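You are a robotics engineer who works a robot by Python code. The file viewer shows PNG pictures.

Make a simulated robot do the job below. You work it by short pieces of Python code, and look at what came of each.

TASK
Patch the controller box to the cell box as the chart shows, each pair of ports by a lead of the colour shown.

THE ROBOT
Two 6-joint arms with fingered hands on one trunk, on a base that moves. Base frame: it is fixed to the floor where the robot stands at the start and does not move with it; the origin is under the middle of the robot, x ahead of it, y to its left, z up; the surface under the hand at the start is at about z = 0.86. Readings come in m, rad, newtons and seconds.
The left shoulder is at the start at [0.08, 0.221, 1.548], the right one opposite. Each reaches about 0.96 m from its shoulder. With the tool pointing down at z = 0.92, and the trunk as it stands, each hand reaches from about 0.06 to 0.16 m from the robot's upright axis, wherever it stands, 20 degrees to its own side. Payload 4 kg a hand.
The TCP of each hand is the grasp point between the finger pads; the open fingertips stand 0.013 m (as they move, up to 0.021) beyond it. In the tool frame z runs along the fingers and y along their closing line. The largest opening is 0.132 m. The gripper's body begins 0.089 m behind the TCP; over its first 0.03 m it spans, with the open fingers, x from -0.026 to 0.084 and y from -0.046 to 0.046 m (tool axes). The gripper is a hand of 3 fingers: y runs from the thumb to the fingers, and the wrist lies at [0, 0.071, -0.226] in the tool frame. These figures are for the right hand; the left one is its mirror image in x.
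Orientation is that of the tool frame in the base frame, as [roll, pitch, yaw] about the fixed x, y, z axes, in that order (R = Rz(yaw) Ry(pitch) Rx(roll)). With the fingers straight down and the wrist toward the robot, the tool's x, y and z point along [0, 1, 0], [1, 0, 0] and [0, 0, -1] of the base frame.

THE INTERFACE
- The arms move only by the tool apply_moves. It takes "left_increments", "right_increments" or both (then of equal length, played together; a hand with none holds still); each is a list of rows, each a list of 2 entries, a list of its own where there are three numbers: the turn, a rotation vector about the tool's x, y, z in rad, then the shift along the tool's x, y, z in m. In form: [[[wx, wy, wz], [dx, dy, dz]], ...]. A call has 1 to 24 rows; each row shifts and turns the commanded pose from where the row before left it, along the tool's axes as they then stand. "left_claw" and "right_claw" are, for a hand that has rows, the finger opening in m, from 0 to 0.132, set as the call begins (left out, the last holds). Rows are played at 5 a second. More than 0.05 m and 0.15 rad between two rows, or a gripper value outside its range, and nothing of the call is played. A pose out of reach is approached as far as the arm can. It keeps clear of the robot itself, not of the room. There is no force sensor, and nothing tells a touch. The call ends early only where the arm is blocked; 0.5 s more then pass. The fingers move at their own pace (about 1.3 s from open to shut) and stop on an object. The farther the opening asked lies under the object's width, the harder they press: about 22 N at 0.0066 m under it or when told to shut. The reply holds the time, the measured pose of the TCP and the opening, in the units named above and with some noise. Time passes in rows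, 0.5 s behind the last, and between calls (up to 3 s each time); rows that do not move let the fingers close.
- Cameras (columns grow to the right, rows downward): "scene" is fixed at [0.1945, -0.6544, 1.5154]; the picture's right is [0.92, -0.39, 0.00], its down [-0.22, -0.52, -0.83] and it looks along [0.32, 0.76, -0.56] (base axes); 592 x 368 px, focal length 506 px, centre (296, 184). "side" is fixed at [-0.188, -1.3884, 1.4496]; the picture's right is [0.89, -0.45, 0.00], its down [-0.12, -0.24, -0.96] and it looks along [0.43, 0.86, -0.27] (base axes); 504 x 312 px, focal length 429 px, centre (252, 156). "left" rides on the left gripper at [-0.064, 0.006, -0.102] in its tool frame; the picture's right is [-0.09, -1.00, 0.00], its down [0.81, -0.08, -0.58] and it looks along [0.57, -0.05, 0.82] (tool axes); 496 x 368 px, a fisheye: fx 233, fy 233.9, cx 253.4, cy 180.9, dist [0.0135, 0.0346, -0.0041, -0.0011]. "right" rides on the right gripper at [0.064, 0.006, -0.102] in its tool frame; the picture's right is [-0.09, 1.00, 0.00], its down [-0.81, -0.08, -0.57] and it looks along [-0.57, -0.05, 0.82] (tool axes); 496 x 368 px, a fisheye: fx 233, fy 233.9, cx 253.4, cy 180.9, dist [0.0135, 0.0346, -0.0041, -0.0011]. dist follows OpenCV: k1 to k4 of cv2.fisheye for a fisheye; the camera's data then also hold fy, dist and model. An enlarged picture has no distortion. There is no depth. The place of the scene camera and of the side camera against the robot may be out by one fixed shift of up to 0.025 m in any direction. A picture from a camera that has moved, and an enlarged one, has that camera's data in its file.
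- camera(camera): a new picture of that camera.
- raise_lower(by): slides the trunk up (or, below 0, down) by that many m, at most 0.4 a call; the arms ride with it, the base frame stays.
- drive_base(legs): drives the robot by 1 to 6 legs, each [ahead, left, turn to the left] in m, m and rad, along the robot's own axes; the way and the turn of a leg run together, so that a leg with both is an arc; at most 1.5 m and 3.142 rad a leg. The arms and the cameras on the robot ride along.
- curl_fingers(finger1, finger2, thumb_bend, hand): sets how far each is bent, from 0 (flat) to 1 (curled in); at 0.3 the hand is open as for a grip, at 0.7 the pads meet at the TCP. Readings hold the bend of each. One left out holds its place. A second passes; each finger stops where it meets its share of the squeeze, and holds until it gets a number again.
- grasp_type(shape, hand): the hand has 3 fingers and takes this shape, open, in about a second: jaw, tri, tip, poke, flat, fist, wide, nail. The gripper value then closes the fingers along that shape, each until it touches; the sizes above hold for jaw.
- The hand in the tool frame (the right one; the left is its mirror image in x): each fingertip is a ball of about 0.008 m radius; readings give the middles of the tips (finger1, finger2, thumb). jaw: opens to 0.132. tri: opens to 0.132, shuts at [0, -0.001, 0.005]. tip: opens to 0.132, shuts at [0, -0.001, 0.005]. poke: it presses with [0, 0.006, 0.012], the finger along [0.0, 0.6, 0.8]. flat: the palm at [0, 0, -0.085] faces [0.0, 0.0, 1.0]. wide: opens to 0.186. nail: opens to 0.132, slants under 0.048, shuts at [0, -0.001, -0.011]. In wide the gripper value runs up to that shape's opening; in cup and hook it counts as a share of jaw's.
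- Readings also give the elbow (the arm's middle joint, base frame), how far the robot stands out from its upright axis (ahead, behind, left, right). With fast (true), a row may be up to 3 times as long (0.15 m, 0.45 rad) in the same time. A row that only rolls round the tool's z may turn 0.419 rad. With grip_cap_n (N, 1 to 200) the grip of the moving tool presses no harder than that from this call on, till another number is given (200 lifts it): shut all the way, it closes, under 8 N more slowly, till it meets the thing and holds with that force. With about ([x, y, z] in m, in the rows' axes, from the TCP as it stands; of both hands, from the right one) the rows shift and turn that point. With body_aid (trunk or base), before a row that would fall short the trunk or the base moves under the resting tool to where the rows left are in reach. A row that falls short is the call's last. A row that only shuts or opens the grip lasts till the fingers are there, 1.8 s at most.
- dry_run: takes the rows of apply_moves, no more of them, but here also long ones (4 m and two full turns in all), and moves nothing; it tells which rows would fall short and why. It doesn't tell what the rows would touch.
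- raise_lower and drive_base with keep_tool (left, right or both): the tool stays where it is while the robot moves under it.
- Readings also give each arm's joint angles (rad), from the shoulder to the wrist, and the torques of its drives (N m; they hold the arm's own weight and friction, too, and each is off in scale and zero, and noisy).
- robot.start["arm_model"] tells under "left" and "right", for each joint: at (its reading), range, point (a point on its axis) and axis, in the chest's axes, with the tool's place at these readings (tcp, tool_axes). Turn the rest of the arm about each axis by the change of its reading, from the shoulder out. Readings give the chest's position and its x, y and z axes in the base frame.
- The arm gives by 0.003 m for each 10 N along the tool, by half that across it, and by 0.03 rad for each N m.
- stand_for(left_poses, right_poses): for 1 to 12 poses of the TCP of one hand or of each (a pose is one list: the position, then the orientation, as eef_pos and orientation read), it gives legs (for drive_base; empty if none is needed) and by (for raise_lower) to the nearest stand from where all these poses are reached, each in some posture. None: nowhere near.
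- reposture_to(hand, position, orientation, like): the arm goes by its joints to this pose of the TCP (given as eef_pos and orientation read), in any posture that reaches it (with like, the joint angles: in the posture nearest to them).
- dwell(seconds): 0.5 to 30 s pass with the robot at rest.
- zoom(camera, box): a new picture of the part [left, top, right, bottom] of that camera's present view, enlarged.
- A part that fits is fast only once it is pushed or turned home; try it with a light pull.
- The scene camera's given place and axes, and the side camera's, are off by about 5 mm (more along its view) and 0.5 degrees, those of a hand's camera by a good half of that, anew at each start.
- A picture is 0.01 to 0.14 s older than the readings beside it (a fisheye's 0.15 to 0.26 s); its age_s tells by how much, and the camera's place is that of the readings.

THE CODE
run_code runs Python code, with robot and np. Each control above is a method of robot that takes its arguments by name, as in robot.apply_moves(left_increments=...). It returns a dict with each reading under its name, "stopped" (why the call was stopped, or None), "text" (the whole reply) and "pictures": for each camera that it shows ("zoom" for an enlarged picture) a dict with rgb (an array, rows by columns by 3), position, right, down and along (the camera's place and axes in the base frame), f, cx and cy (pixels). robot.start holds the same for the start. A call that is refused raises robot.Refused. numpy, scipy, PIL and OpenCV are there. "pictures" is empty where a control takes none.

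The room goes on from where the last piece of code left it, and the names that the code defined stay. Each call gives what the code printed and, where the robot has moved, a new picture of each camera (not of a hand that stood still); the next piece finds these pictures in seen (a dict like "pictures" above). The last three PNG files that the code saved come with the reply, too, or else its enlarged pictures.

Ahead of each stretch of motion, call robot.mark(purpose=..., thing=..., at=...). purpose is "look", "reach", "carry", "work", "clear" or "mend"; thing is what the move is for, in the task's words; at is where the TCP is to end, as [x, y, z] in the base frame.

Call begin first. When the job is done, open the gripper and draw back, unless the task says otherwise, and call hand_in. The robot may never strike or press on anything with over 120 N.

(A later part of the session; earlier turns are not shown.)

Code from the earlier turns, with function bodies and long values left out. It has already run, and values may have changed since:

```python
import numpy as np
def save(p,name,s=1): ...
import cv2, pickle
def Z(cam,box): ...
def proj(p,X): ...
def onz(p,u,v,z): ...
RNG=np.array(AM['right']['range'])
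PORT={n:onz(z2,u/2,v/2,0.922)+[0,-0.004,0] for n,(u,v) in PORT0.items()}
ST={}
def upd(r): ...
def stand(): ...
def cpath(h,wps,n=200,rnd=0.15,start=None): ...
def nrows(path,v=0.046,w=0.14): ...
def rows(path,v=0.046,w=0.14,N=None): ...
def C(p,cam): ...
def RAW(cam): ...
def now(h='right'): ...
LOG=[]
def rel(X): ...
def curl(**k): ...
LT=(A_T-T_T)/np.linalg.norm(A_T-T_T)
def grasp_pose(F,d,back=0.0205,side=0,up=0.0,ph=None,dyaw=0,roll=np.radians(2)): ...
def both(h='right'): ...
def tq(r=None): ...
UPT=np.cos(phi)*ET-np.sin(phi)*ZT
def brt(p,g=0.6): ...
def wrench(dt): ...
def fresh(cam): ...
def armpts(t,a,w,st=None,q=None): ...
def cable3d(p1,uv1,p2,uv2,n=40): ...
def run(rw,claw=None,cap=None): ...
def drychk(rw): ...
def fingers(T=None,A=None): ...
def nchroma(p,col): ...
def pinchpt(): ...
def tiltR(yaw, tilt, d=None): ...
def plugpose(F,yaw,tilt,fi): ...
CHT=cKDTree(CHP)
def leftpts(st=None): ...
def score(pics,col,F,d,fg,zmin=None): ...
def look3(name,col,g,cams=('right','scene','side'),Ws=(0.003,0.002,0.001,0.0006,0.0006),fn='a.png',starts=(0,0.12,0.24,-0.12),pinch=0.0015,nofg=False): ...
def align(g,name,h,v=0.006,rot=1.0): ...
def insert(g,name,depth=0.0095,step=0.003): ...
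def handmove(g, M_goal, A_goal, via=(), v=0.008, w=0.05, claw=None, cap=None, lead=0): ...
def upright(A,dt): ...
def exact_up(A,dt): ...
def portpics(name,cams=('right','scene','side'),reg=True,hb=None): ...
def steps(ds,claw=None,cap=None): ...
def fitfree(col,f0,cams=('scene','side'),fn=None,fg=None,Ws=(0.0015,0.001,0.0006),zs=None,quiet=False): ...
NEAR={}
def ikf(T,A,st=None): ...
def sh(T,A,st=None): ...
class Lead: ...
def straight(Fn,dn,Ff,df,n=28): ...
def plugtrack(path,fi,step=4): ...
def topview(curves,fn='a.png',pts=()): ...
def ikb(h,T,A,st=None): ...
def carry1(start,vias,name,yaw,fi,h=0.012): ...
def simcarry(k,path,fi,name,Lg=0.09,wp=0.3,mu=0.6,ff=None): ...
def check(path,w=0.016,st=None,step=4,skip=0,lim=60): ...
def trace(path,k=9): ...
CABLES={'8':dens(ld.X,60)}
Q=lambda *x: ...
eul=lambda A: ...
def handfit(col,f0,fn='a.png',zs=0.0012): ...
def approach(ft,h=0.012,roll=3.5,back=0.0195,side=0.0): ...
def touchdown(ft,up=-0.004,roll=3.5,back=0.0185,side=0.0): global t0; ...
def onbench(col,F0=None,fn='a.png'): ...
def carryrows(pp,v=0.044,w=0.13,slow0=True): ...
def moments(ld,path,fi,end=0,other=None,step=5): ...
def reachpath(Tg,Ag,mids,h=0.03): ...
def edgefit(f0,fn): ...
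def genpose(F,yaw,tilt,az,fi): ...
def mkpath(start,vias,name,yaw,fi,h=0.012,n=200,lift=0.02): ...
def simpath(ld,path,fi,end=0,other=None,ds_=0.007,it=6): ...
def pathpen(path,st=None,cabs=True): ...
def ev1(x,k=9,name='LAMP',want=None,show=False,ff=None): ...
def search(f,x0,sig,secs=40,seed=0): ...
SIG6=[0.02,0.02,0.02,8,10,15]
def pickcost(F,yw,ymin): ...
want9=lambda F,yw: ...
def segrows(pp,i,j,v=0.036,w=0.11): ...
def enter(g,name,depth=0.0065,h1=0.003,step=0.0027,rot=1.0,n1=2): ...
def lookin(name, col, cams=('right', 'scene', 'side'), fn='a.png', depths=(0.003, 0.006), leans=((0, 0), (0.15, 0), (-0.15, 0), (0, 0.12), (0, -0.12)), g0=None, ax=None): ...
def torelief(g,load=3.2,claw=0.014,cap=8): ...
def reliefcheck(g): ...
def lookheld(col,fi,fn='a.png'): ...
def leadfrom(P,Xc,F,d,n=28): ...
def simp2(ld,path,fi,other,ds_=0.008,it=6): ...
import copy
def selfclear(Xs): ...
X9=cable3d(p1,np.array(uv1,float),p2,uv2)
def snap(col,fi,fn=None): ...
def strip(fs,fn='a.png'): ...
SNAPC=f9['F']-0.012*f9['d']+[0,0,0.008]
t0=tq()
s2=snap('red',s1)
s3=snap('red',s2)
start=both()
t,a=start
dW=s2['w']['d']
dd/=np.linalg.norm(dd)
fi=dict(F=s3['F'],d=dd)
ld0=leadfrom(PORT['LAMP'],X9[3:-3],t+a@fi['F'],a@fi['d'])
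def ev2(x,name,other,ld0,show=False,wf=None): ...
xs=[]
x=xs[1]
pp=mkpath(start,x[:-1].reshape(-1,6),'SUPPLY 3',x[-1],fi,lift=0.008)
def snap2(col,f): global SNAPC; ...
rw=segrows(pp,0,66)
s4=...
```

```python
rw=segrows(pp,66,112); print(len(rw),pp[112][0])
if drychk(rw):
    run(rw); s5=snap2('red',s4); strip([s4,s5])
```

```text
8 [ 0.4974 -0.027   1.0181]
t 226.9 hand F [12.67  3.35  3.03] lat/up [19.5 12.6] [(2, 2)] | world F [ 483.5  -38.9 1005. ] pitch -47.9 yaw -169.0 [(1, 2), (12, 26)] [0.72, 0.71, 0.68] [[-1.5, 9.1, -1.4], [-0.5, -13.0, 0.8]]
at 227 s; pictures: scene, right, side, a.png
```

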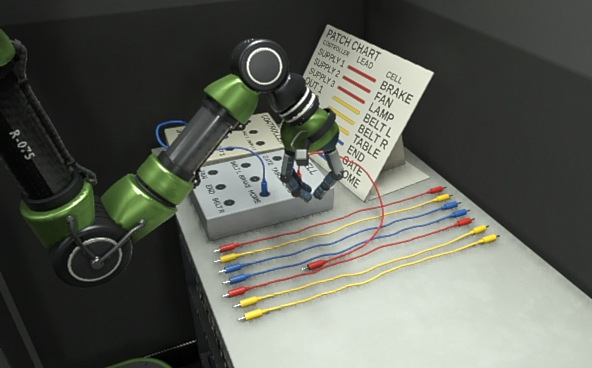

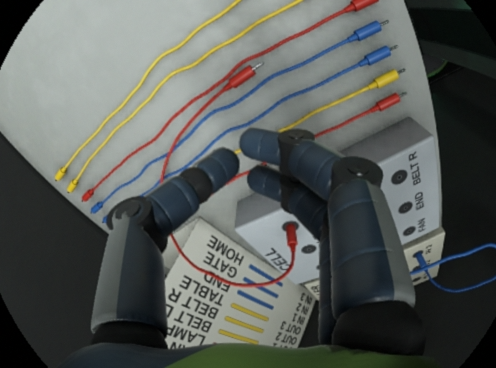

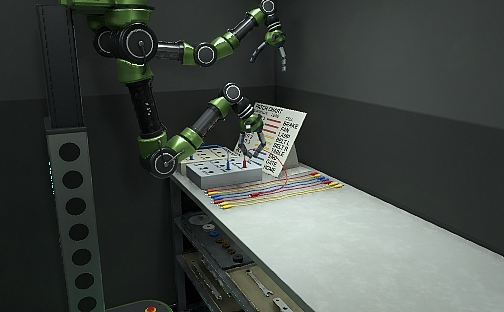

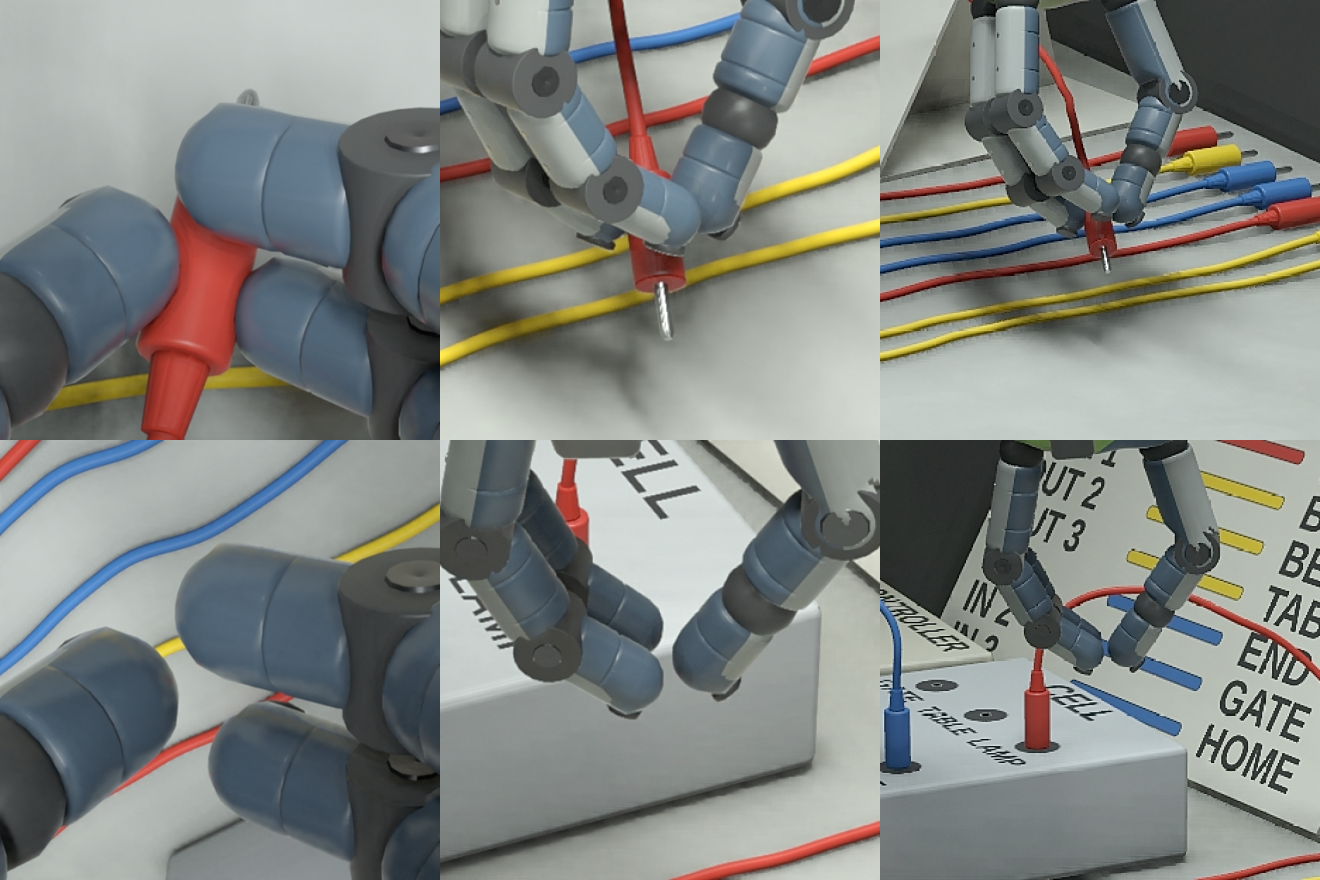

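```python
p=C(fresh('scene'),'scene')
F0=onz(p,306,267,0.866); T0=onz(p,325,262,0.866); d0=(F0-T0)/np.linalg.norm(F0-T0); print(F0,d0)
f9=fitfree('red',dict(F=F0,d=d0),fn='c.png')
ph=fresh('right'); u,v=proj(ph,f9['F']-0.03*f9['d'])[0]; print(u,v)
zh=C(Z('right',[u-75,max(0,v-55),u+75,v+55]),'right'); save(cv2.resize(brt(zh,0.8)['rgb'],None,fx=2,fy=2,interpolation=cv2.INTER_CUBIC),'a.png')
p1=C(Z('scene',[270,215,400,295]),'scene'); save(cv2.resize(brt(p1,0.8)['rgb'],None,fx=2,fy=2,interpolation=cv2.INTER_CUBIC),'b.png')
```

```text
[ 0.4865 -0.0474  0.866 ] [-0.9988  0.0498  0.    ]
('scene', 'side') F [ 0.486  -0.0444  0.8667] yaw -177.3 dz 0.004 [(42, 58), (31, 42)]
231.23321173621108 82.69280087682056
at 227 s; pictures: c.png, a.png, b.png
```

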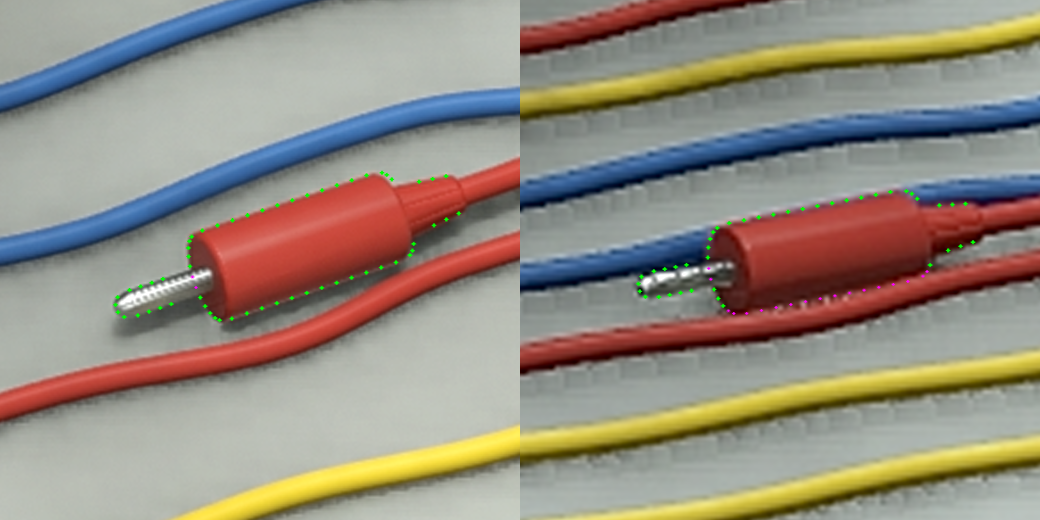

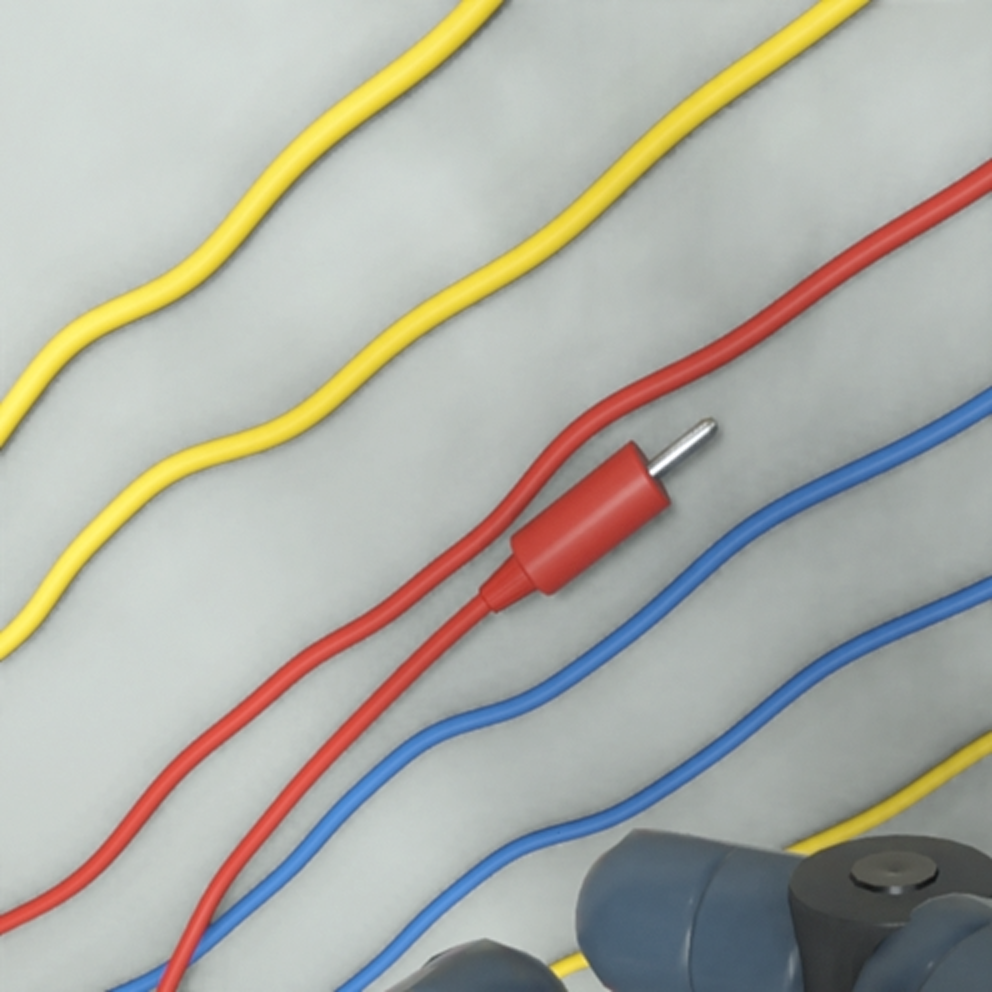

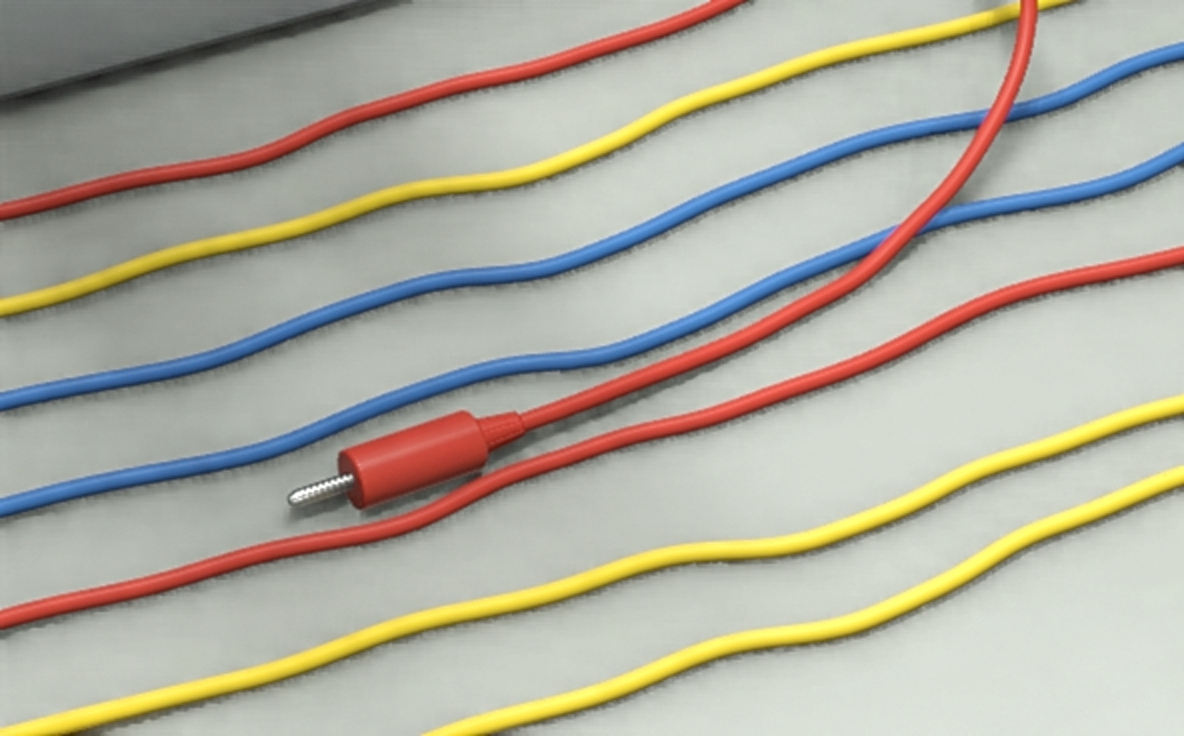

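```python
fz=fitfree('red',f9,('right','scene'),fn=None); print(fz['F'])
def lat(X,f):
    d=f['d']; l=np.array([d[1],-d[0],0]); return np.c_[(X-f['F'])@d,(X-f['F'])@l]*1e3
print(zh['rgb'].shape)
f1=fitfree('red',f9,('right',),fn=None)
c5=np.array([onz(zh,u/2,v/2,0.8618) for u,v in [(800,290),(700,355),(610,408),(560,455),(500,522),(440,570),(370,620),(290,670),(200,755)]])
c4=np.array([onz(zh,u/2,v/2,0.8618) for u,v in [(900,450),(800,500),(730,548),(660,605),(590,660),(520,705),(440,732),(350,805)]])
c6=np.array([onz(zh,u/2,v/2,0.8618) for u,v in [(700,100),(620,178),(530,248),(420,320),(310,412),(170,470)]])
print('c5',lat(c5,f1).round(1).tolist()); print('c4',lat(c4,f1).round(1).tolist()); print('c6',lat(c6,f1).round(1).tolist())
for zc in (1.419,1.445,1.47,1.5):
    st=stand()[:3]+(zc,); o=[]
    for ph in (28,33,38):
        T,A=grasp_pose(f9['F'],f9['d'],ph=np.radians(ph)); o.append(sh(T,A,st))
    print(zc,o)
    print('   near7',[sh(*grasp_pose(NEAR[7]['F'],NEAR[7]['d'],ph=np.radians(ph)),st) for ph in (28,35)],'near2',[sh(*grasp_pose(NEAR[2]['F'],NEAR[2]['d'],ph=np.radians(ph)),st) for ph in (28,35)])
```

```text
('right', 'scene') F [ 0.4893 -0.0417  0.8641] yaw -178.1 dz -0.005 [(24, 60), (28, 48)]
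[ 0.4893 -0.0417  0.8641]
(496, 496, 3)
('right',) F [ 0.4889 -0.042   0.866 ] yaw -178.0 dz -0.002 [(33, 59)]
c5 [[36.6, -7.9], [17.6, -9.7], [-0.0, -12.2], [-11.9, -11.3], [-28.0, -8.9], [-42.8, -8.9], [-60.2, -9.8], [-80.1, -11.8], [-108.4, -10.0]]
c4 [[38.8, 23.1], [19.8, 19.9], [4.7, 19.5], [-12.0, 20.4], [-29.4, 21.0], [-46.5, 20.1], [-63.7, 15.0], [-90.1, 16.1]]
c6 [[36.8, -38.3], [20.7, -37.6], [3.0, -38.7], [-18.9, -41.6], [-44.3, -42.4], [-72.2, -50.5]]
1.419 ['None', 'None', '[0.6441 2.5377 1.9077 0.9292] m0.10 b0.36']
   near7 ['[1.2328 2.4023 2.1305 0.628 ] m-0.12 b0.24', '[1.3841 2.4143 2.1035 0.6529] m-0.10 b0.21'] near2 ['[1.123  2.6256 2.2829 0.9574] m-0.28 b0.25', '[1.2829 2.6055 2.2695 0.9844] m-0.26 b0.23']
1.445 ['None', 'None', '[0.3733 2.5638 1.7646 1.0284] m0.02 b0.39']
   near7 ['[1.1294 2.4352 2.0667 0.6931] m-0.06 b0.24', '[1.2946 2.4429 2.0432 0.7123] m-0.04 b0.22'] near2 ['[1.01   2.6598 2.204  1.0123] m-0.20 b0.26', '[1.1882 2.6374 2.1984 1.036 ] m-0.19 b0.24']
1.47 ['None', 'None', 'None']
   near7 ['[1.0147 2.4632 1.9988 0.756 ] m0.01 b0.25', '[1.1984 2.4669 1.9813 0.7684] m0.03 b0.22'] near2 ['[0.8801 2.6888 2.1184 1.0643] m-0.11 b0.27', '[1.0846 2.6638 2.1246 1.0835] m-0.12 b0.24']
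1.5 ['None', 'None', 'None']
   near7 ['[0.8466 2.4928 1.9044 0.8354] m0.10 b0.27', '[1.0657 2.4915 1.9001 0.8363] m0.11 b0.23'] near2 ['[0.6732 2.72   1.9917 1.1312] m0.02 b0.29', '[0.9373 2.6911 2.0258 1.14  ] m-0.02 b0.25']
at 227 s; pictures: 959_zoom.png, 960_zoom.png, 962_zoom.png
```

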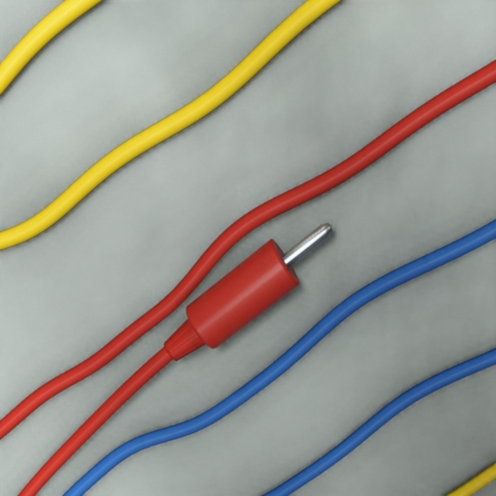

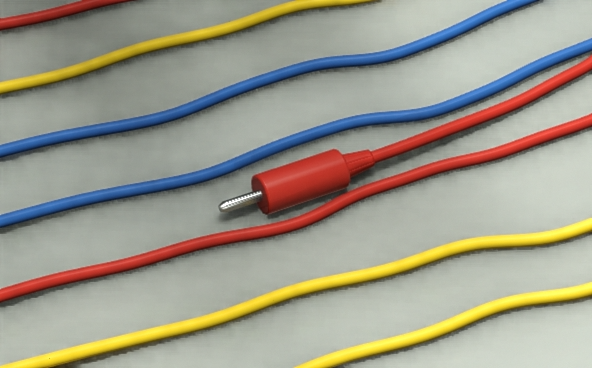

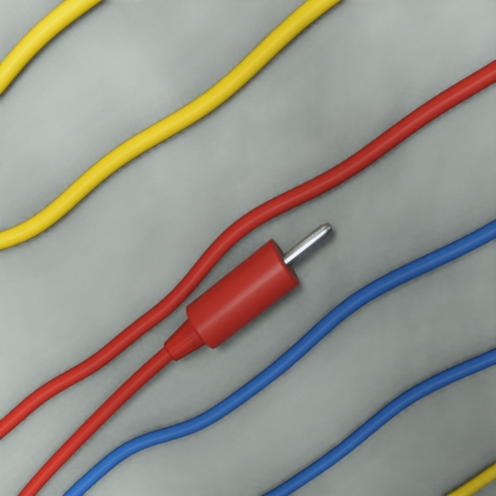

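```python
print({k:ST[k] for k in ST if 'stand' in k or 'robot' in k or 'out' in k}); print(RNG.round(2).tolist())
s0_=stand()
for dx,hd in ((0,0),(0.03,0),(0.05,0),(0,0.15),(0,0.3)):
  for zc in (1.36,1.39,1.419,1.45,1.48):
    st=(s0_[0]+dx,s0_[1],hd,zc)
    print(dx,hd,zc,[sh(*grasp_pose(f9['F'],f9['d'],ph=np.radians(ph)),st) for ph in (25,31)])
```

```text
{'robot x, y, heading': [-0.0011, 0.1626, 0.002], 'stands out': [0.832, 0.29, 0.299, 0.304], "left joints allow a turn about the tool's z of": [0.698, -0.349], "right joints allow a turn about the tool's z of": [0.698, -0.175]}
[[-1.87, 1.87], [-1.15, 2.16], [0.0, 0.0], [0.03, 2.57], [-2.86, 2.86], [-2.01, 2.01], [-3.0, 3.0]]
0 0 1.36 ['None', '[0.6756 2.4956 2.0685 0.8004] m-0.06 b0.38']
0 0 1.39 ['None', '[0.4258 2.5405 1.9326 0.9077] m0.07 b0.40']
0 0 1.419 ['None', 'None']
0 0 1.45 ['None', 'None']
0 0 1.48 ['None', 'None']
0.03 0 1.36 ['[0.7118 2.4764 2.1415 0.743 ] m-0.13 b0.36', '[0.923  2.4592 2.1579 0.7286] m-0.15 b0.34']
0.03 0 1.39 ['[0.4772 2.529  2.014  0.8512] m-0.01 b0.38', '[0.7845 2.5002 2.071  0.8076] m-0.06 b0.35']
0.03 0 1.419 ['None', '[0.5959 2.5374 1.9626 0.8938] m0.04 b0.36']
0.03 0 1.45 ['None', 'None']
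0.03 0 1.48 ['None', 'None']
0.05 0 1.36 ['[0.8751 2.4492 2.1993 0.6937] m-0.19 b0.34', '[1.0481 2.4395 2.1999 0.6938] m-0.19 b0.32']
0.05 0 1.39 ['[0.7163 2.4979 2.1052 0.7824] m-0.10 b0.35', '[0.9298 2.4818 2.122  0.7697] m-0.11 b0.32']
0.05 0 1.419 ['[0.4713 2.5456 1.9735 0.8876] m0.03 b0.37', '[0.7856 2.5186 2.0333 0.8454] m-0.03 b0.33']
0.05 0 1.45 ['None', '[0.561  2.5554 1.9071 0.9399] m0.10 b0.35']
0.05 0 1.48 ['None', 'None']
0 0.15 1.36 ['[0.747  2.4555 2.14   0.7112] m-0.13 b0.36', '[0.9489 2.4421 2.1517 0.6994] m-0.14 b0.34']
0 0.15 1.39 ['[0.537  2.5059 2.0247 0.8139] m-0.02 b0.38', '[0.8154 2.4826 2.0679 0.7782] m-0.06 b0.34']
0 0.15 1.419 ['None', '[0.6394 2.519  1.9661 0.8622] m0.04 b0.36']
0 0.15 1.45 ['None', 'None']
0 0.15 1.48 ['None', 'None']
0 0.3 1.36 ['[0.9782 2.3959 2.196  0.6104] m-0.19 b0.32', '[1.1341 2.3954 2.1885 0.6168] m-0.18 b0.30']
0 0.3 1.39 ['[0.8421 2.4433 2.1146 0.6962] m-0.11 b0.32', '[1.0254 2.4372 2.1168 0.6928] m-0.11 b0.30']
0 0.3 1.419 ['[0.6651 2.4861 2.0159 0.7863] m-0.01 b0.34', '[0.8981 2.4732 2.0376 0.7669] m-0.03 b0.31']
0 0.3 1.45 ['None', '[0.7203 2.5078 1.9349 0.8523] m0.07 b0.32']
0 0.3 1.48 ['None', '[0.4263 2.5399 1.7825 0.965 ] m0.08 b0.35']
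at 227 s; pictures: none, as the robot has not moved
```

```python
p1=C(Z('scene',[280,130,510,290]),'scene'); p2=C(Z('side',[230,130,350,210]),'side')
save(np.hstack([brt(p1,0.8)['rgb'],cv2.resize(brt(p2,0.8)['rgb'],(594,368))]),'a.png')
ph=C(fresh('right'),'right'); save(cv2.resize(brt(ph,0.7)['rgb'],None,fx=2,fy=2,interpolation=cv2.INTER_CUBIC),'b.png')
```

```text
at 227 s; pictures: a.png, b.png
```

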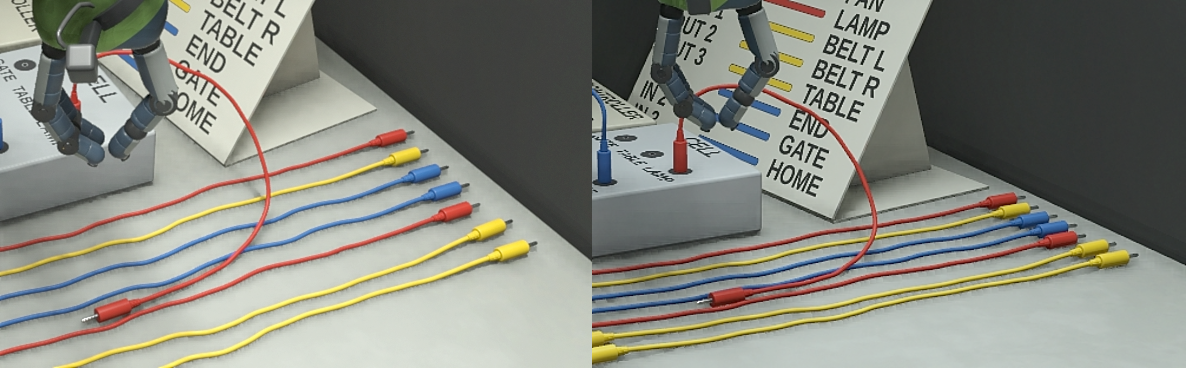

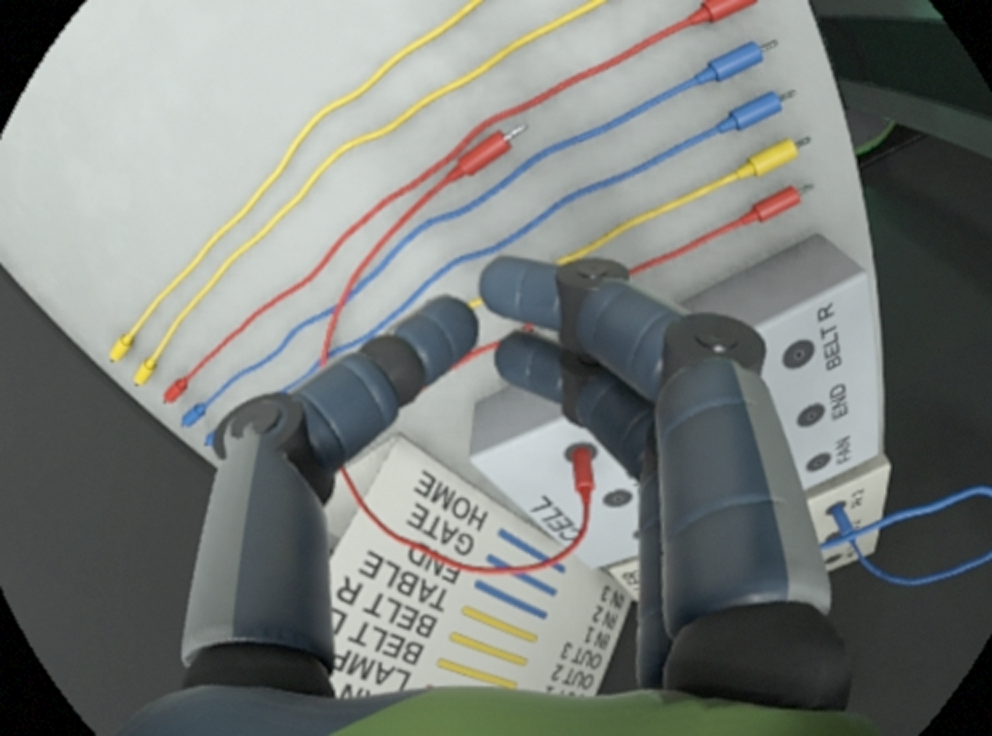

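```python
uv1=np.array([(75,92),(80,68),(100,55),(135,52),(172,63),(210,82),(240,110),(258,150),(268,190),(262,222),(240,252),(200,276),(160,294),(138,302)],float)
uvh=np.array([(587,497),(583,535),(555,560),(500,571),(440,560),(385,530),(345,472),(327,410),(326,355),(342,298),(372,250),(410,210),(450,178)],float)/2
X9=cable3d(p1,uv1,ph,uvh); print(X9[::3].round(3), np.linalg.norm(np.diff(X9,axis=0),axis=1).sum())
f9=dict(F=np.array([0.4875,-0.043,0.866]),d=f1['d']*[1,1,0])
for zc in (1.385,1.395,1.405):
  st=stand()[:3]+(zc,)
  for ph_,dy in ((31,0),(33,0),(35,0),(31,4),(33,4)):
        T,A=grasp_pose(f9['F'],f9['d'],back=0.0175,dyaw=np.radians(dy),ph=np.radians(ph_),roll=np.radians(0.5)); P,R,N=armpts(T,A,0.012,st); D=np.linalg.norm(P[:,None]-X9[None,:-6],axis=2)-R[:,None]; i,j=np.unravel_index(D.argmin(),D.shape)
        print(zc,ph_,dy,sh(T,A,st),'| up',sh(T+[0,0,0.02],A,st),'cable %.0f'%(D.min()*1e3),N[i],X9[j].round(2),'chart %.0f'%((CHT.query(P)[0]-R).min()*1e3))
```

```text
[[ 0.306 -0.416  1.336]
 [ 0.492 -0.011  1.081]
 [ 0.552  0.054  1.039]
 [ 0.59   0.064  1.019]
 [ 0.624  0.066  0.996]
 [ 0.658  0.071  0.964]
 [ 0.676  0.06   0.937]
 [ 0.68   0.04   0.912]
 [ 0.683  0.026  0.881]
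 [ 0.663  0.003  0.865]
 [ 0.63  -0.016  0.859]
 [ 0.593 -0.027  0.86 ]
 [ 0.558 -0.034  0.86 ]
 [ 0.527 -0.035  0.859]] 1.0428709590730636
1.385 31 0 [0.5266 2.5518 1.9771 0.8689] m0.03 b0.39 | up [0.6722 2.5243 2.06   0.8056] m-0.05 b0.38 cable -40 fore [ 0.49 -0.01  1.08] chart 50
1.385 33 0 [0.6429 2.542  2.0025 0.8517] m0.00 b0.37 | up [0.7581 2.5173 2.0722 0.797 ] m-0.07 b0.37 cable -49 fore [ 0.49 -0.01  1.08] chart 55
1.385 35 0 [0.7352 2.535  2.0171 0.8422] m-0.01 b0.36 | up [0.8333 2.512  2.0795 0.7922] m-0.07 b0.36 cable -46 fore [ 0.49 -0.01  1.08] chart 60
1.385 31 4 [0.5665 2.5184 1.9661 0.8149] m0.04 b0.38 | up [0.701  2.4923 2.0424 0.7528] m-0.04 b0.37 cable -39 fore [ 0.49 -0.01  1.08] chart 44
1.385 33 4 [0.6733 2.5111 1.9863 0.7995] m0.02 b0.37 | up [0.7829 2.4873 2.0522 0.7449] m-0.05 b0.36 cable -41 fore [ 0.49 -0.01  1.08] chart 50
1.395 31 0 [0.4146 2.5671 1.9182 0.9106] m0.06 b0.40 | up [0.6068 2.5379 2.0218 0.8355] m-0.01 b0.38 cable -27 fore [ 0.49 -0.01  1.08] chart 50
1.395 33 0 [0.5696 2.5543 1.9606 0.8825] m0.05 b0.38 | up [0.7045 2.5297 2.0391 0.8236] m-0.03 b0.37 cable -40 fore [ 0.49 -0.01  1.08] chart 55
1.395 35 0 [0.6767 2.5461 1.9817 0.8688] m0.03 b0.37 | up [0.7868 2.5236 2.0494 0.8168] m-0.04 b0.36 cable -44 fore [ 0.49 -0.01  1.08] chart 60
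1.395 31 4 [0.4718 2.5322 1.9159 0.8531] m0.09 b0.39 | up [0.6397 2.5053 2.0068 0.7825] m0.00 b0.38 cable -30 fore [ 0.49 -0.01  1.08] chart 44
1.395 33 4 [0.6053 2.5227 1.9476 0.8298] m0.06 b0.37 | up [0.7315 2.4993 2.0208 0.7715] m-0.01 b0.37 cable -38 fore [ 0.49 -0.01  1.08] chart 50
1.405 31 0 None | up [0.5266 2.5518 1.9771 0.8689] m0.03 b0.39 cable 16 wrist [0.64 0.07 0.98] chart 50
1.405 33 0 [0.4749 2.5671 1.9092 0.9186] m0.10 b0.39 | up [0.6429 2.542  2.0025 0.8517] m0.00 b0.37 cable -29 fore [ 0.49 -0.01  1.08] chart 55
1.405 35 0 [0.6085 2.557  1.9419 0.8976] m0.07 b0.37 | up [0.7352 2.535  2.0171 0.8422] m-0.01 b0.36 cable -37 fore [ 0.49 -0.01  1.08] chart 60
1.405 31 4 [0.3038 2.5499 1.8337 0.9121] m-0.05 b0.40 | up [0.5665 2.5184 1.9661 0.8149] m0.04 b0.38 cable -13 fore [ 0.49 -0.01  1.08] chart 44
1.405 33 4 [0.5212 2.5346 1.9018 0.8641] m0.11 b0.38 | up [0.6733 2.5111 1.9863 0.7995] m0.02 b0.37 cable -30 fore [ 0.49 -0.01  1.08] chart 50
at 227 s; pictures: none, as the robot has not moved
```

```python
P=PORT['LAMP']; Xc=np.r_[[[0.56,0.128,0.99],[0.60,0.115,0.995],[0.645,0.095,0.965]],X9[18:-2]]; Xc[:,2]=np.maximum(Xc[:,2],0.862)
ldx=leadfrom(P,Xc,f9['F'],f9['d']); X9=ldx.X[1:-1].copy(); print(X9[::3].round(3))
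for zc in (1.419,1.405):
  st=stand()[:3]+(zc,)
  for ph_,dy in ((33,6),(35,3),(35,6),(37,3),(37,6)):
        T,A=grasp_pose(f9['F'],f9['d'],back=0.0175,dyaw=np.radians(dy),ph=np.radians(ph_),roll=np.radians(0.5)); P,R,N=armpts(T,A,0.012,st); D=np.linalg.norm(P[:,None]-X9[None,:-6],axis=2)-R[:,None]; i,j=np.unravel_index(D.argmin(),D.shape)
        print(zc,ph_,dy,sh(T,A,st),'| up',sh(T+[0,0,0.014],A,st),'cable %.0f'%(D.min()*1e3),N[i],X9[j].round(2),'chart %.0f'%((CHT.query(P)[0]-R).min()*1e3))
```

```text
[[ 0.543  0.132  0.959]
 [ 0.575  0.128  0.996]
 [ 0.624  0.119  0.985]
 [ 0.66   0.103  0.95 ]
 [ 0.677  0.075  0.909]
 [ 0.671  0.036  0.877]
 [ 0.64  -0.004  0.862]
 [ 0.595 -0.03   0.862]
 [ 0.544 -0.041  0.865]]
1.419 33 6 [0.3749 2.5366 1.8113 0.9   ] m0.02 b0.39 | up [0.5452 2.5189 1.8976 0.8367] m0.11 b0.38 cable 40 wrist [0.65 0.11 0.96] chart 48
1.419 35 3 [0.5164 2.5494 1.8671 0.9049] m0.14 b0.38 | up [0.6325 2.5345 1.931  0.8587] m0.08 b0.37 cable 49 ball [ 0.63 -0.01  0.86] chart 57
1.419 35 6 [0.5513 2.5268 1.8607 0.8644] m0.15 b0.37 | up [0.6588 2.5127 1.92   0.8196] m0.09 b0.36 cable 43 wrist [0.64 0.11 0.97] chart 54
1.419 37 3 [0.6388 2.5423 1.8938 0.8869] m0.11 b0.36 | up [0.728  2.5291 1.9461 0.8483] m0.06 b0.36 cable 52 ball [ 0.63 -0.01  0.86] chart 63
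1.419 37 6 [0.6645 2.5215 1.8826 0.8481] m0.12 b0.36 | up [0.7499 2.5088 1.9325 0.8098] m0.07 b0.35 cable 46 wrist [0.64 0.11 0.97] chart 61
1.405 33 6 [0.5452 2.5189 1.8976 0.8367] m0.11 b0.38 | up [0.6521 2.5029 1.9564 0.7909] m0.05 b0.37 cable 40 wrist [0.65 0.11 0.96] chart 48
1.405 35 3 [0.6325 2.5345 1.931  0.8587] m0.08 b0.37 | up [0.721  2.5197 1.9828 0.8193] m0.02 b0.36 cable 49 ball [ 0.63 -0.01  0.86] chart 57
1.405 35 6 [0.6588 2.5127 1.92   0.8196] m0.09 b0.36 | up [0.7433 2.4984 1.9693 0.7805] m0.04 b0.36 cable 43 wrist [0.64 0.11 0.97] chart 54
1.405 37 3 [0.728  2.5291 1.9461 0.8483] m0.06 b0.36 | up [0.8024 2.5153 1.9918 0.8129] m0.02 b0.35 cable 52 ball [ 0.63 -0.01  0.86] chart 63
1.405 37 6 [0.7499 2.5088 1.9325 0.8098] m0.07 b0.35 | up [0.8218 2.4956 1.9767 0.7744] m0.03 b0.35 cable 46 wrist [0.64 0.11 0.97] chart 61
at 227 s; pictures: none, as the robot has not moved
```

```python
PK=dict(back=0.0175,side=0.002,ph=np.radians(34.5),dyaw=np.radians(5),roll=np.radians(0.5))
CABLES['9']=X9[:-4]
Tg,Ag=grasp_pose(f9['F'],f9['d'],**PK); T,A=both()
Tm,Am=grasp_pose(f9['F']+[-0.005,0,0],f9['d'],**dict(PK,ph=np.radians(48),dyaw=np.radians(12))); Tm=Tm+[0,0,0.06]
path=cpath('right',[(Tm,Am),(Tg+[0,0,0.016],Ag)],start=(T,A)); print(check(path,0.014)); trace(path,7)
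Ts=np.array([t for t,_ in path]); s=np.cumsum(np.linalg.norm(np.diff(Ts,axis=0),axis=1))
rw=rows(path,np.interp(s[-1]-s,[0,0.03,0.07],[0.014,0.024,0.04]),0.12); print(len(rw),drychk(rw))
```

```text
margin (0.0, 156, 5) body 0.16 dq 0.08 rows 10 qend [-0.14  0.71  0.64  2.52  1.92  0.83] {'table': (15, 'T0', 199), 'cab9': (56, 'wrist', 199)}
0 [ 0.497 -0.026  1.019] z [ 0.04  0.02 -1.  ] W [0.42 0.   1.24] [-0.17  0.07  2.2   2.75  1.64  0.51]
33 [ 0.497 -0.03   1.001] z [-0.11 -0.04 -0.99] W [0.46 0.02 1.23] [-0.19  0.16  2.06  2.65  1.76  0.52]
66 [ 0.498 -0.035  0.983] z [-0.27 -0.09 -0.96] W [0.51 0.03 1.21] [-0.2   0.23  1.89  2.58  1.85  0.54]
99 [ 0.498 -0.039  0.965] z [-0.43 -0.12 -0.9 ] W [0.55 0.04 1.18] [-0.19  0.31  1.69  2.51  1.92  0.56]
132 [ 0.499 -0.044  0.947] z [-0.57 -0.13 -0.81] W [0.59 0.04 1.15] [-0.19  0.4   1.46  2.47  1.98  0.6 ]
165 [ 0.501 -0.047  0.924] z [-0.71 -0.11 -0.7 ] W [0.63 0.04 1.1 ] [-0.17  0.5   1.17  2.46  2.    0.67]
199 [ 0.506 -0.046  0.892] z [-0.82 -0.06 -0.57] W [0.67 0.03 1.04] [-0.14  0.71  0.64  2.52  1.92  0.83]
12 True
at 227 s; pictures: scene, side
```

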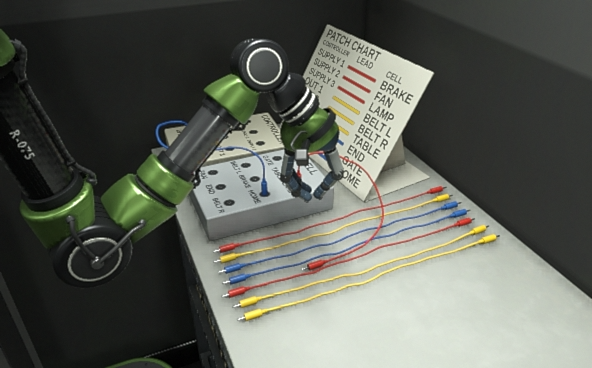

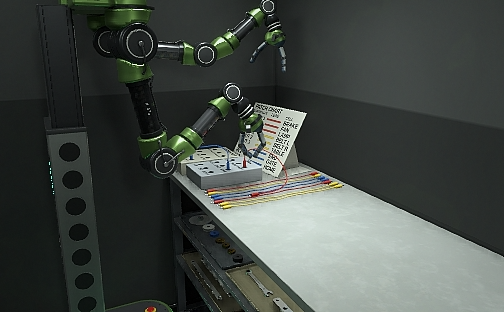

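```python
Tm,Am=grasp_pose(f9['F']+[-0.003,0,0],f9['d'],**dict(PK,ph=np.radians(58),dyaw=np.radians(14))); Tm=Tm+[0,0,0.04]
path=cpath('right',[(Tm,Am),(Tg+[0,0,0.014],Ag)],start=(T,A)); print(check(path,0.014))
Ts=np.array([t for t,_ in path]); s=np.cumsum(np.linalg.norm(np.diff(Ts,axis=0),axis=1))
rw=rows(path,np.interp(s[-1]-s,[0,0.03,0.07],[0.014,0.024,0.04]),0.11); print(len(rw))
if drychk(rw):
    robot.mark(purpose='mend',thing='slipped plug of the red lead',at=Tg.round(3).tolist())
    run(rw,claw=0.0125,cap=20); print(ST['right_bend'],rel(ST['right_fingertips']).round(1).tolist(),np.round(ST['right_joint angles'],2))
    fh=handfit('red',f9)
```

```text
margin (0.05, 172, 5) body 0.16 dq 0.07 rows 10 qend [-0.14  0.71  0.62  2.52  1.92  0.83] {'table': (13, 'T0', 199), 'face': (59, 'wrist', 199), 'cab9': (55, 'wrist', 199)}
12
[0.66, 0.66, 0.66] [[9.7, 4.9, 20.4], [0.1, 16.1, -0.0], [-0.5, -15.7, -0.6]] [-0.15  0.68  0.    0.69  2.51  1.94  0.82]
plug [ 0.4885 -0.0426  0.8642] yaw -177.8 [(49, 53)] rel [ 19.72   3.58 -12.19]
at 230 s; pictures: scene, right, side, a.png
```

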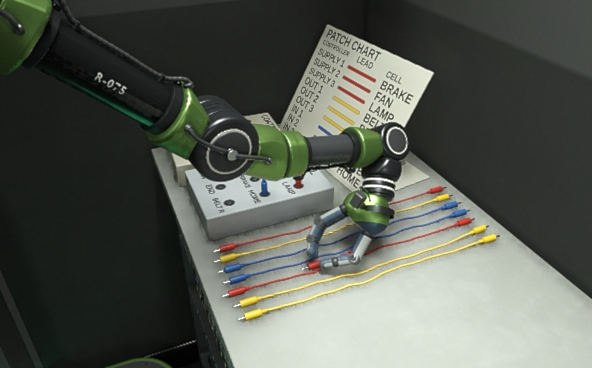

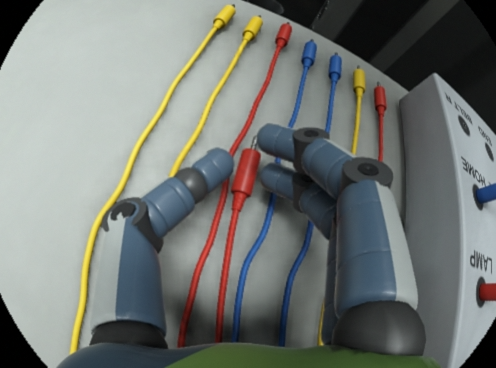

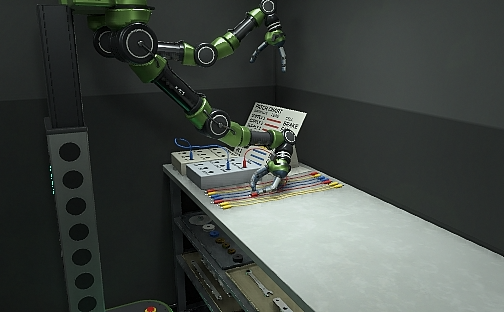

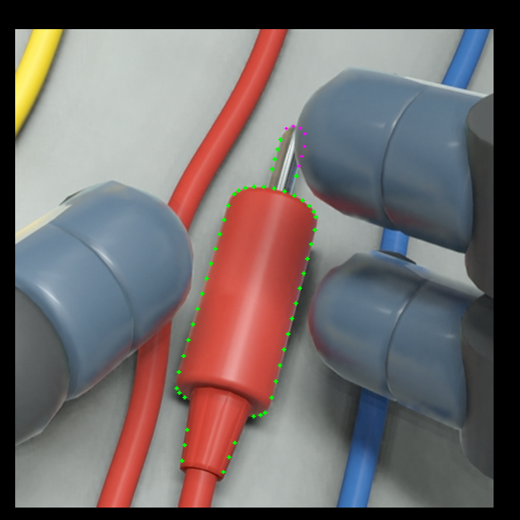

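```python
def touch2(ft,up=-0.0012):
    global t0
    t0=tq(); tn,an=now(); Tg,Ag=grasp_pose(ft['F'],ft['d'],up=up+ft['F'][2]-0.8665,**PK)
    p=cpath('right',[(Tg+[0,0,0.008],Ag),(Tg,Ag)],start=(tn,an)); run(rows(p,v=0.006,w=0.05)); print('force',wrench(tq()-t0).round(1),'z',ST['right_eef_pos'][2],'cmd',Tg[2].round(4),'tips',rel(ST['right_fingertips'])[1:].round(1).tolist())
def triptych(c,fn='a.png',hw=(18,12)):
    ims=[]
    for cam,h in zip(('scene','side'),hw):
        uv=proj(C(RAW(cam),cam),c)[0]; ims.append(cv2.resize(brt(Z(cam,[uv[0]-h*1.6,uv[1]-h,uv[0]+h*1.6,uv[1]+h]),0.7)['rgb'],(800,497),interpolation=cv2.INTER_CUBIC))
    save(np.hstack(ims),fn)
touch2(fh); fh2=handfit('red',fh,fn='b.png'); triptych(f9['F']-0.015*f9['d'])
```

```text
force [-0.7 -3.1 11.1] z 0.8757 cmd 0.8722 tips [[0.1, 16.1, -0.0], [-0.3, -14.2, 0.1]]
plug [ 0.4893 -0.0447  0.8651] yaw -176.4 [(29, 33)] rel [19.18  2.73 -0.94]
at 232 s; pictures: scene, right, side, b.png, a.png
```

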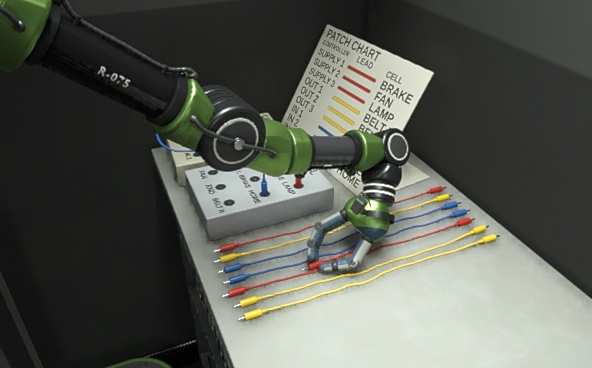

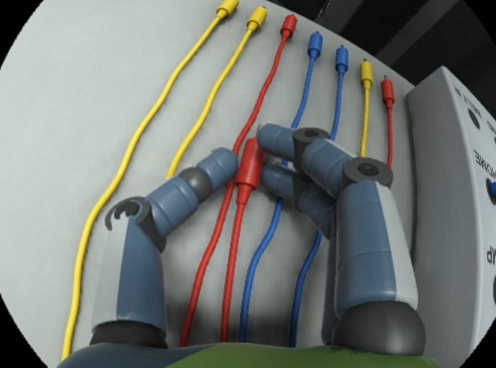

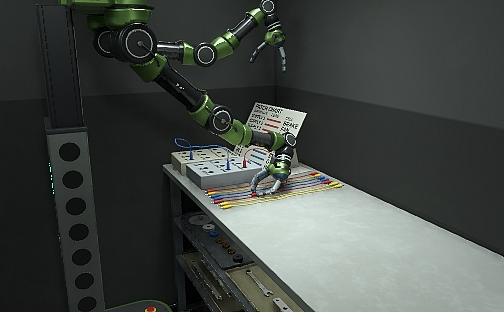

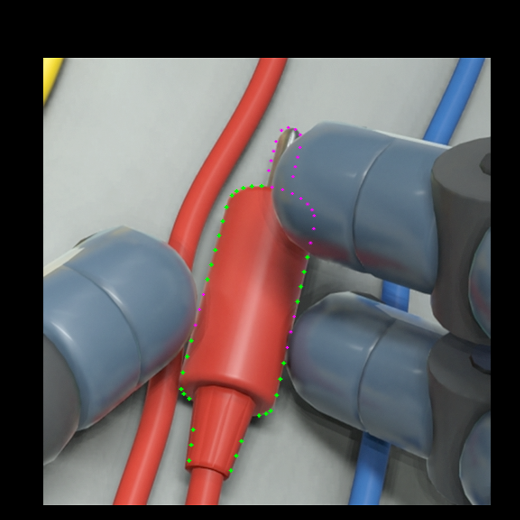

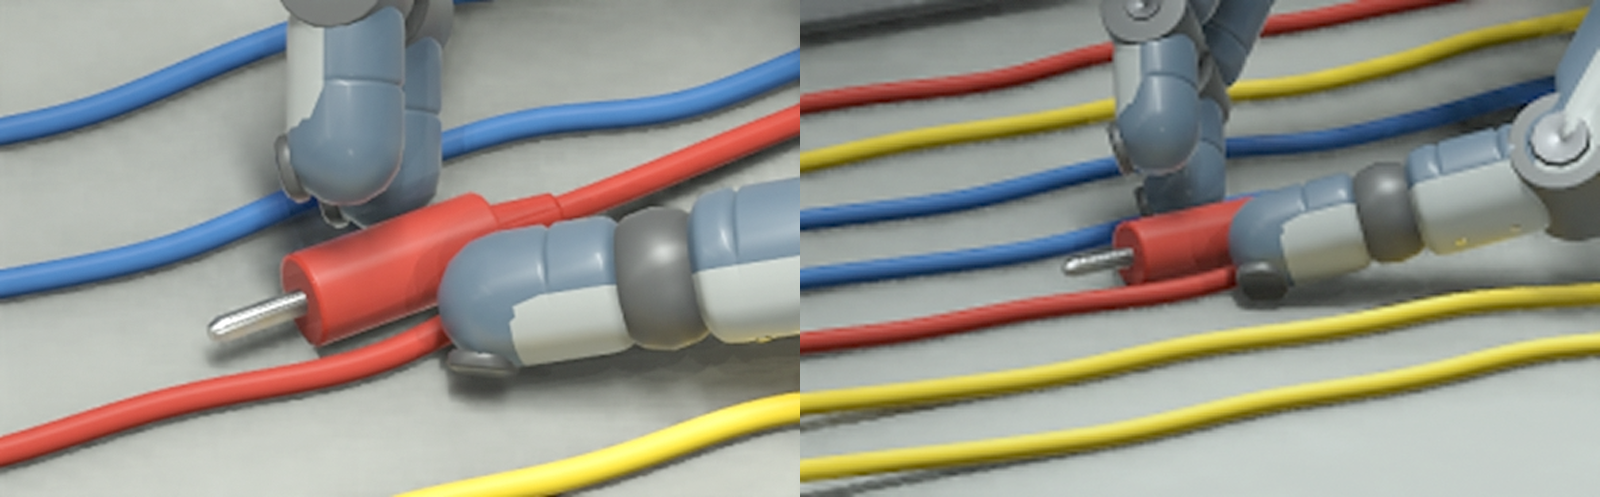

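```python
tn,an=now(); fi0=dict(F=an.T@(fh2['F']-tn),d=an.T@fh2['d']); SNAPC=f9['F']-0.015*f9['d']+[0,0,0.006]
s0=snap('red',fi0)
curl(finger2=0.76,thumb_bend=0.675); print('force',wrench(tq()-t0))
s1=snap('red',s0); strip([s0,s1])
```

```text
t 232.2 hand F [19.02  2.7  -0.91] lat/up [3.7 8.1] [(29, 33)] | world F [485.9 -46.8 867.8] pitch 2.9 yaw -173.4 [(28, 47), (21, 32)] [0.66, 0.66, 0.67] [[0.1, 16.1, -0.0], [-0.3, -14.2, 0.1]]
bend [0.66, 0.72, 0.65] tips rel [[9.74, 4.88, 20.42], [-4.51, 7.14, -1.85], [-1.21, -15.73, 0.12]] w 0.0168
force [-2.1751  2.1883 12.5317]
t 233.7 hand F [18.1  -0.39 -3.19] lat/up [9.3 4.9] [(28, 28)] | world F [488.2 -46.8 866.9] pitch -0.1 yaw 178.6 [(22, 39), (20, 36)] [0.66, 0.72, 0.65] [[-4.5, 7.1, -1.8], [-1.2, -15.7, 0.1]]
at 234 s; pictures: scene, right, side, a.png
```

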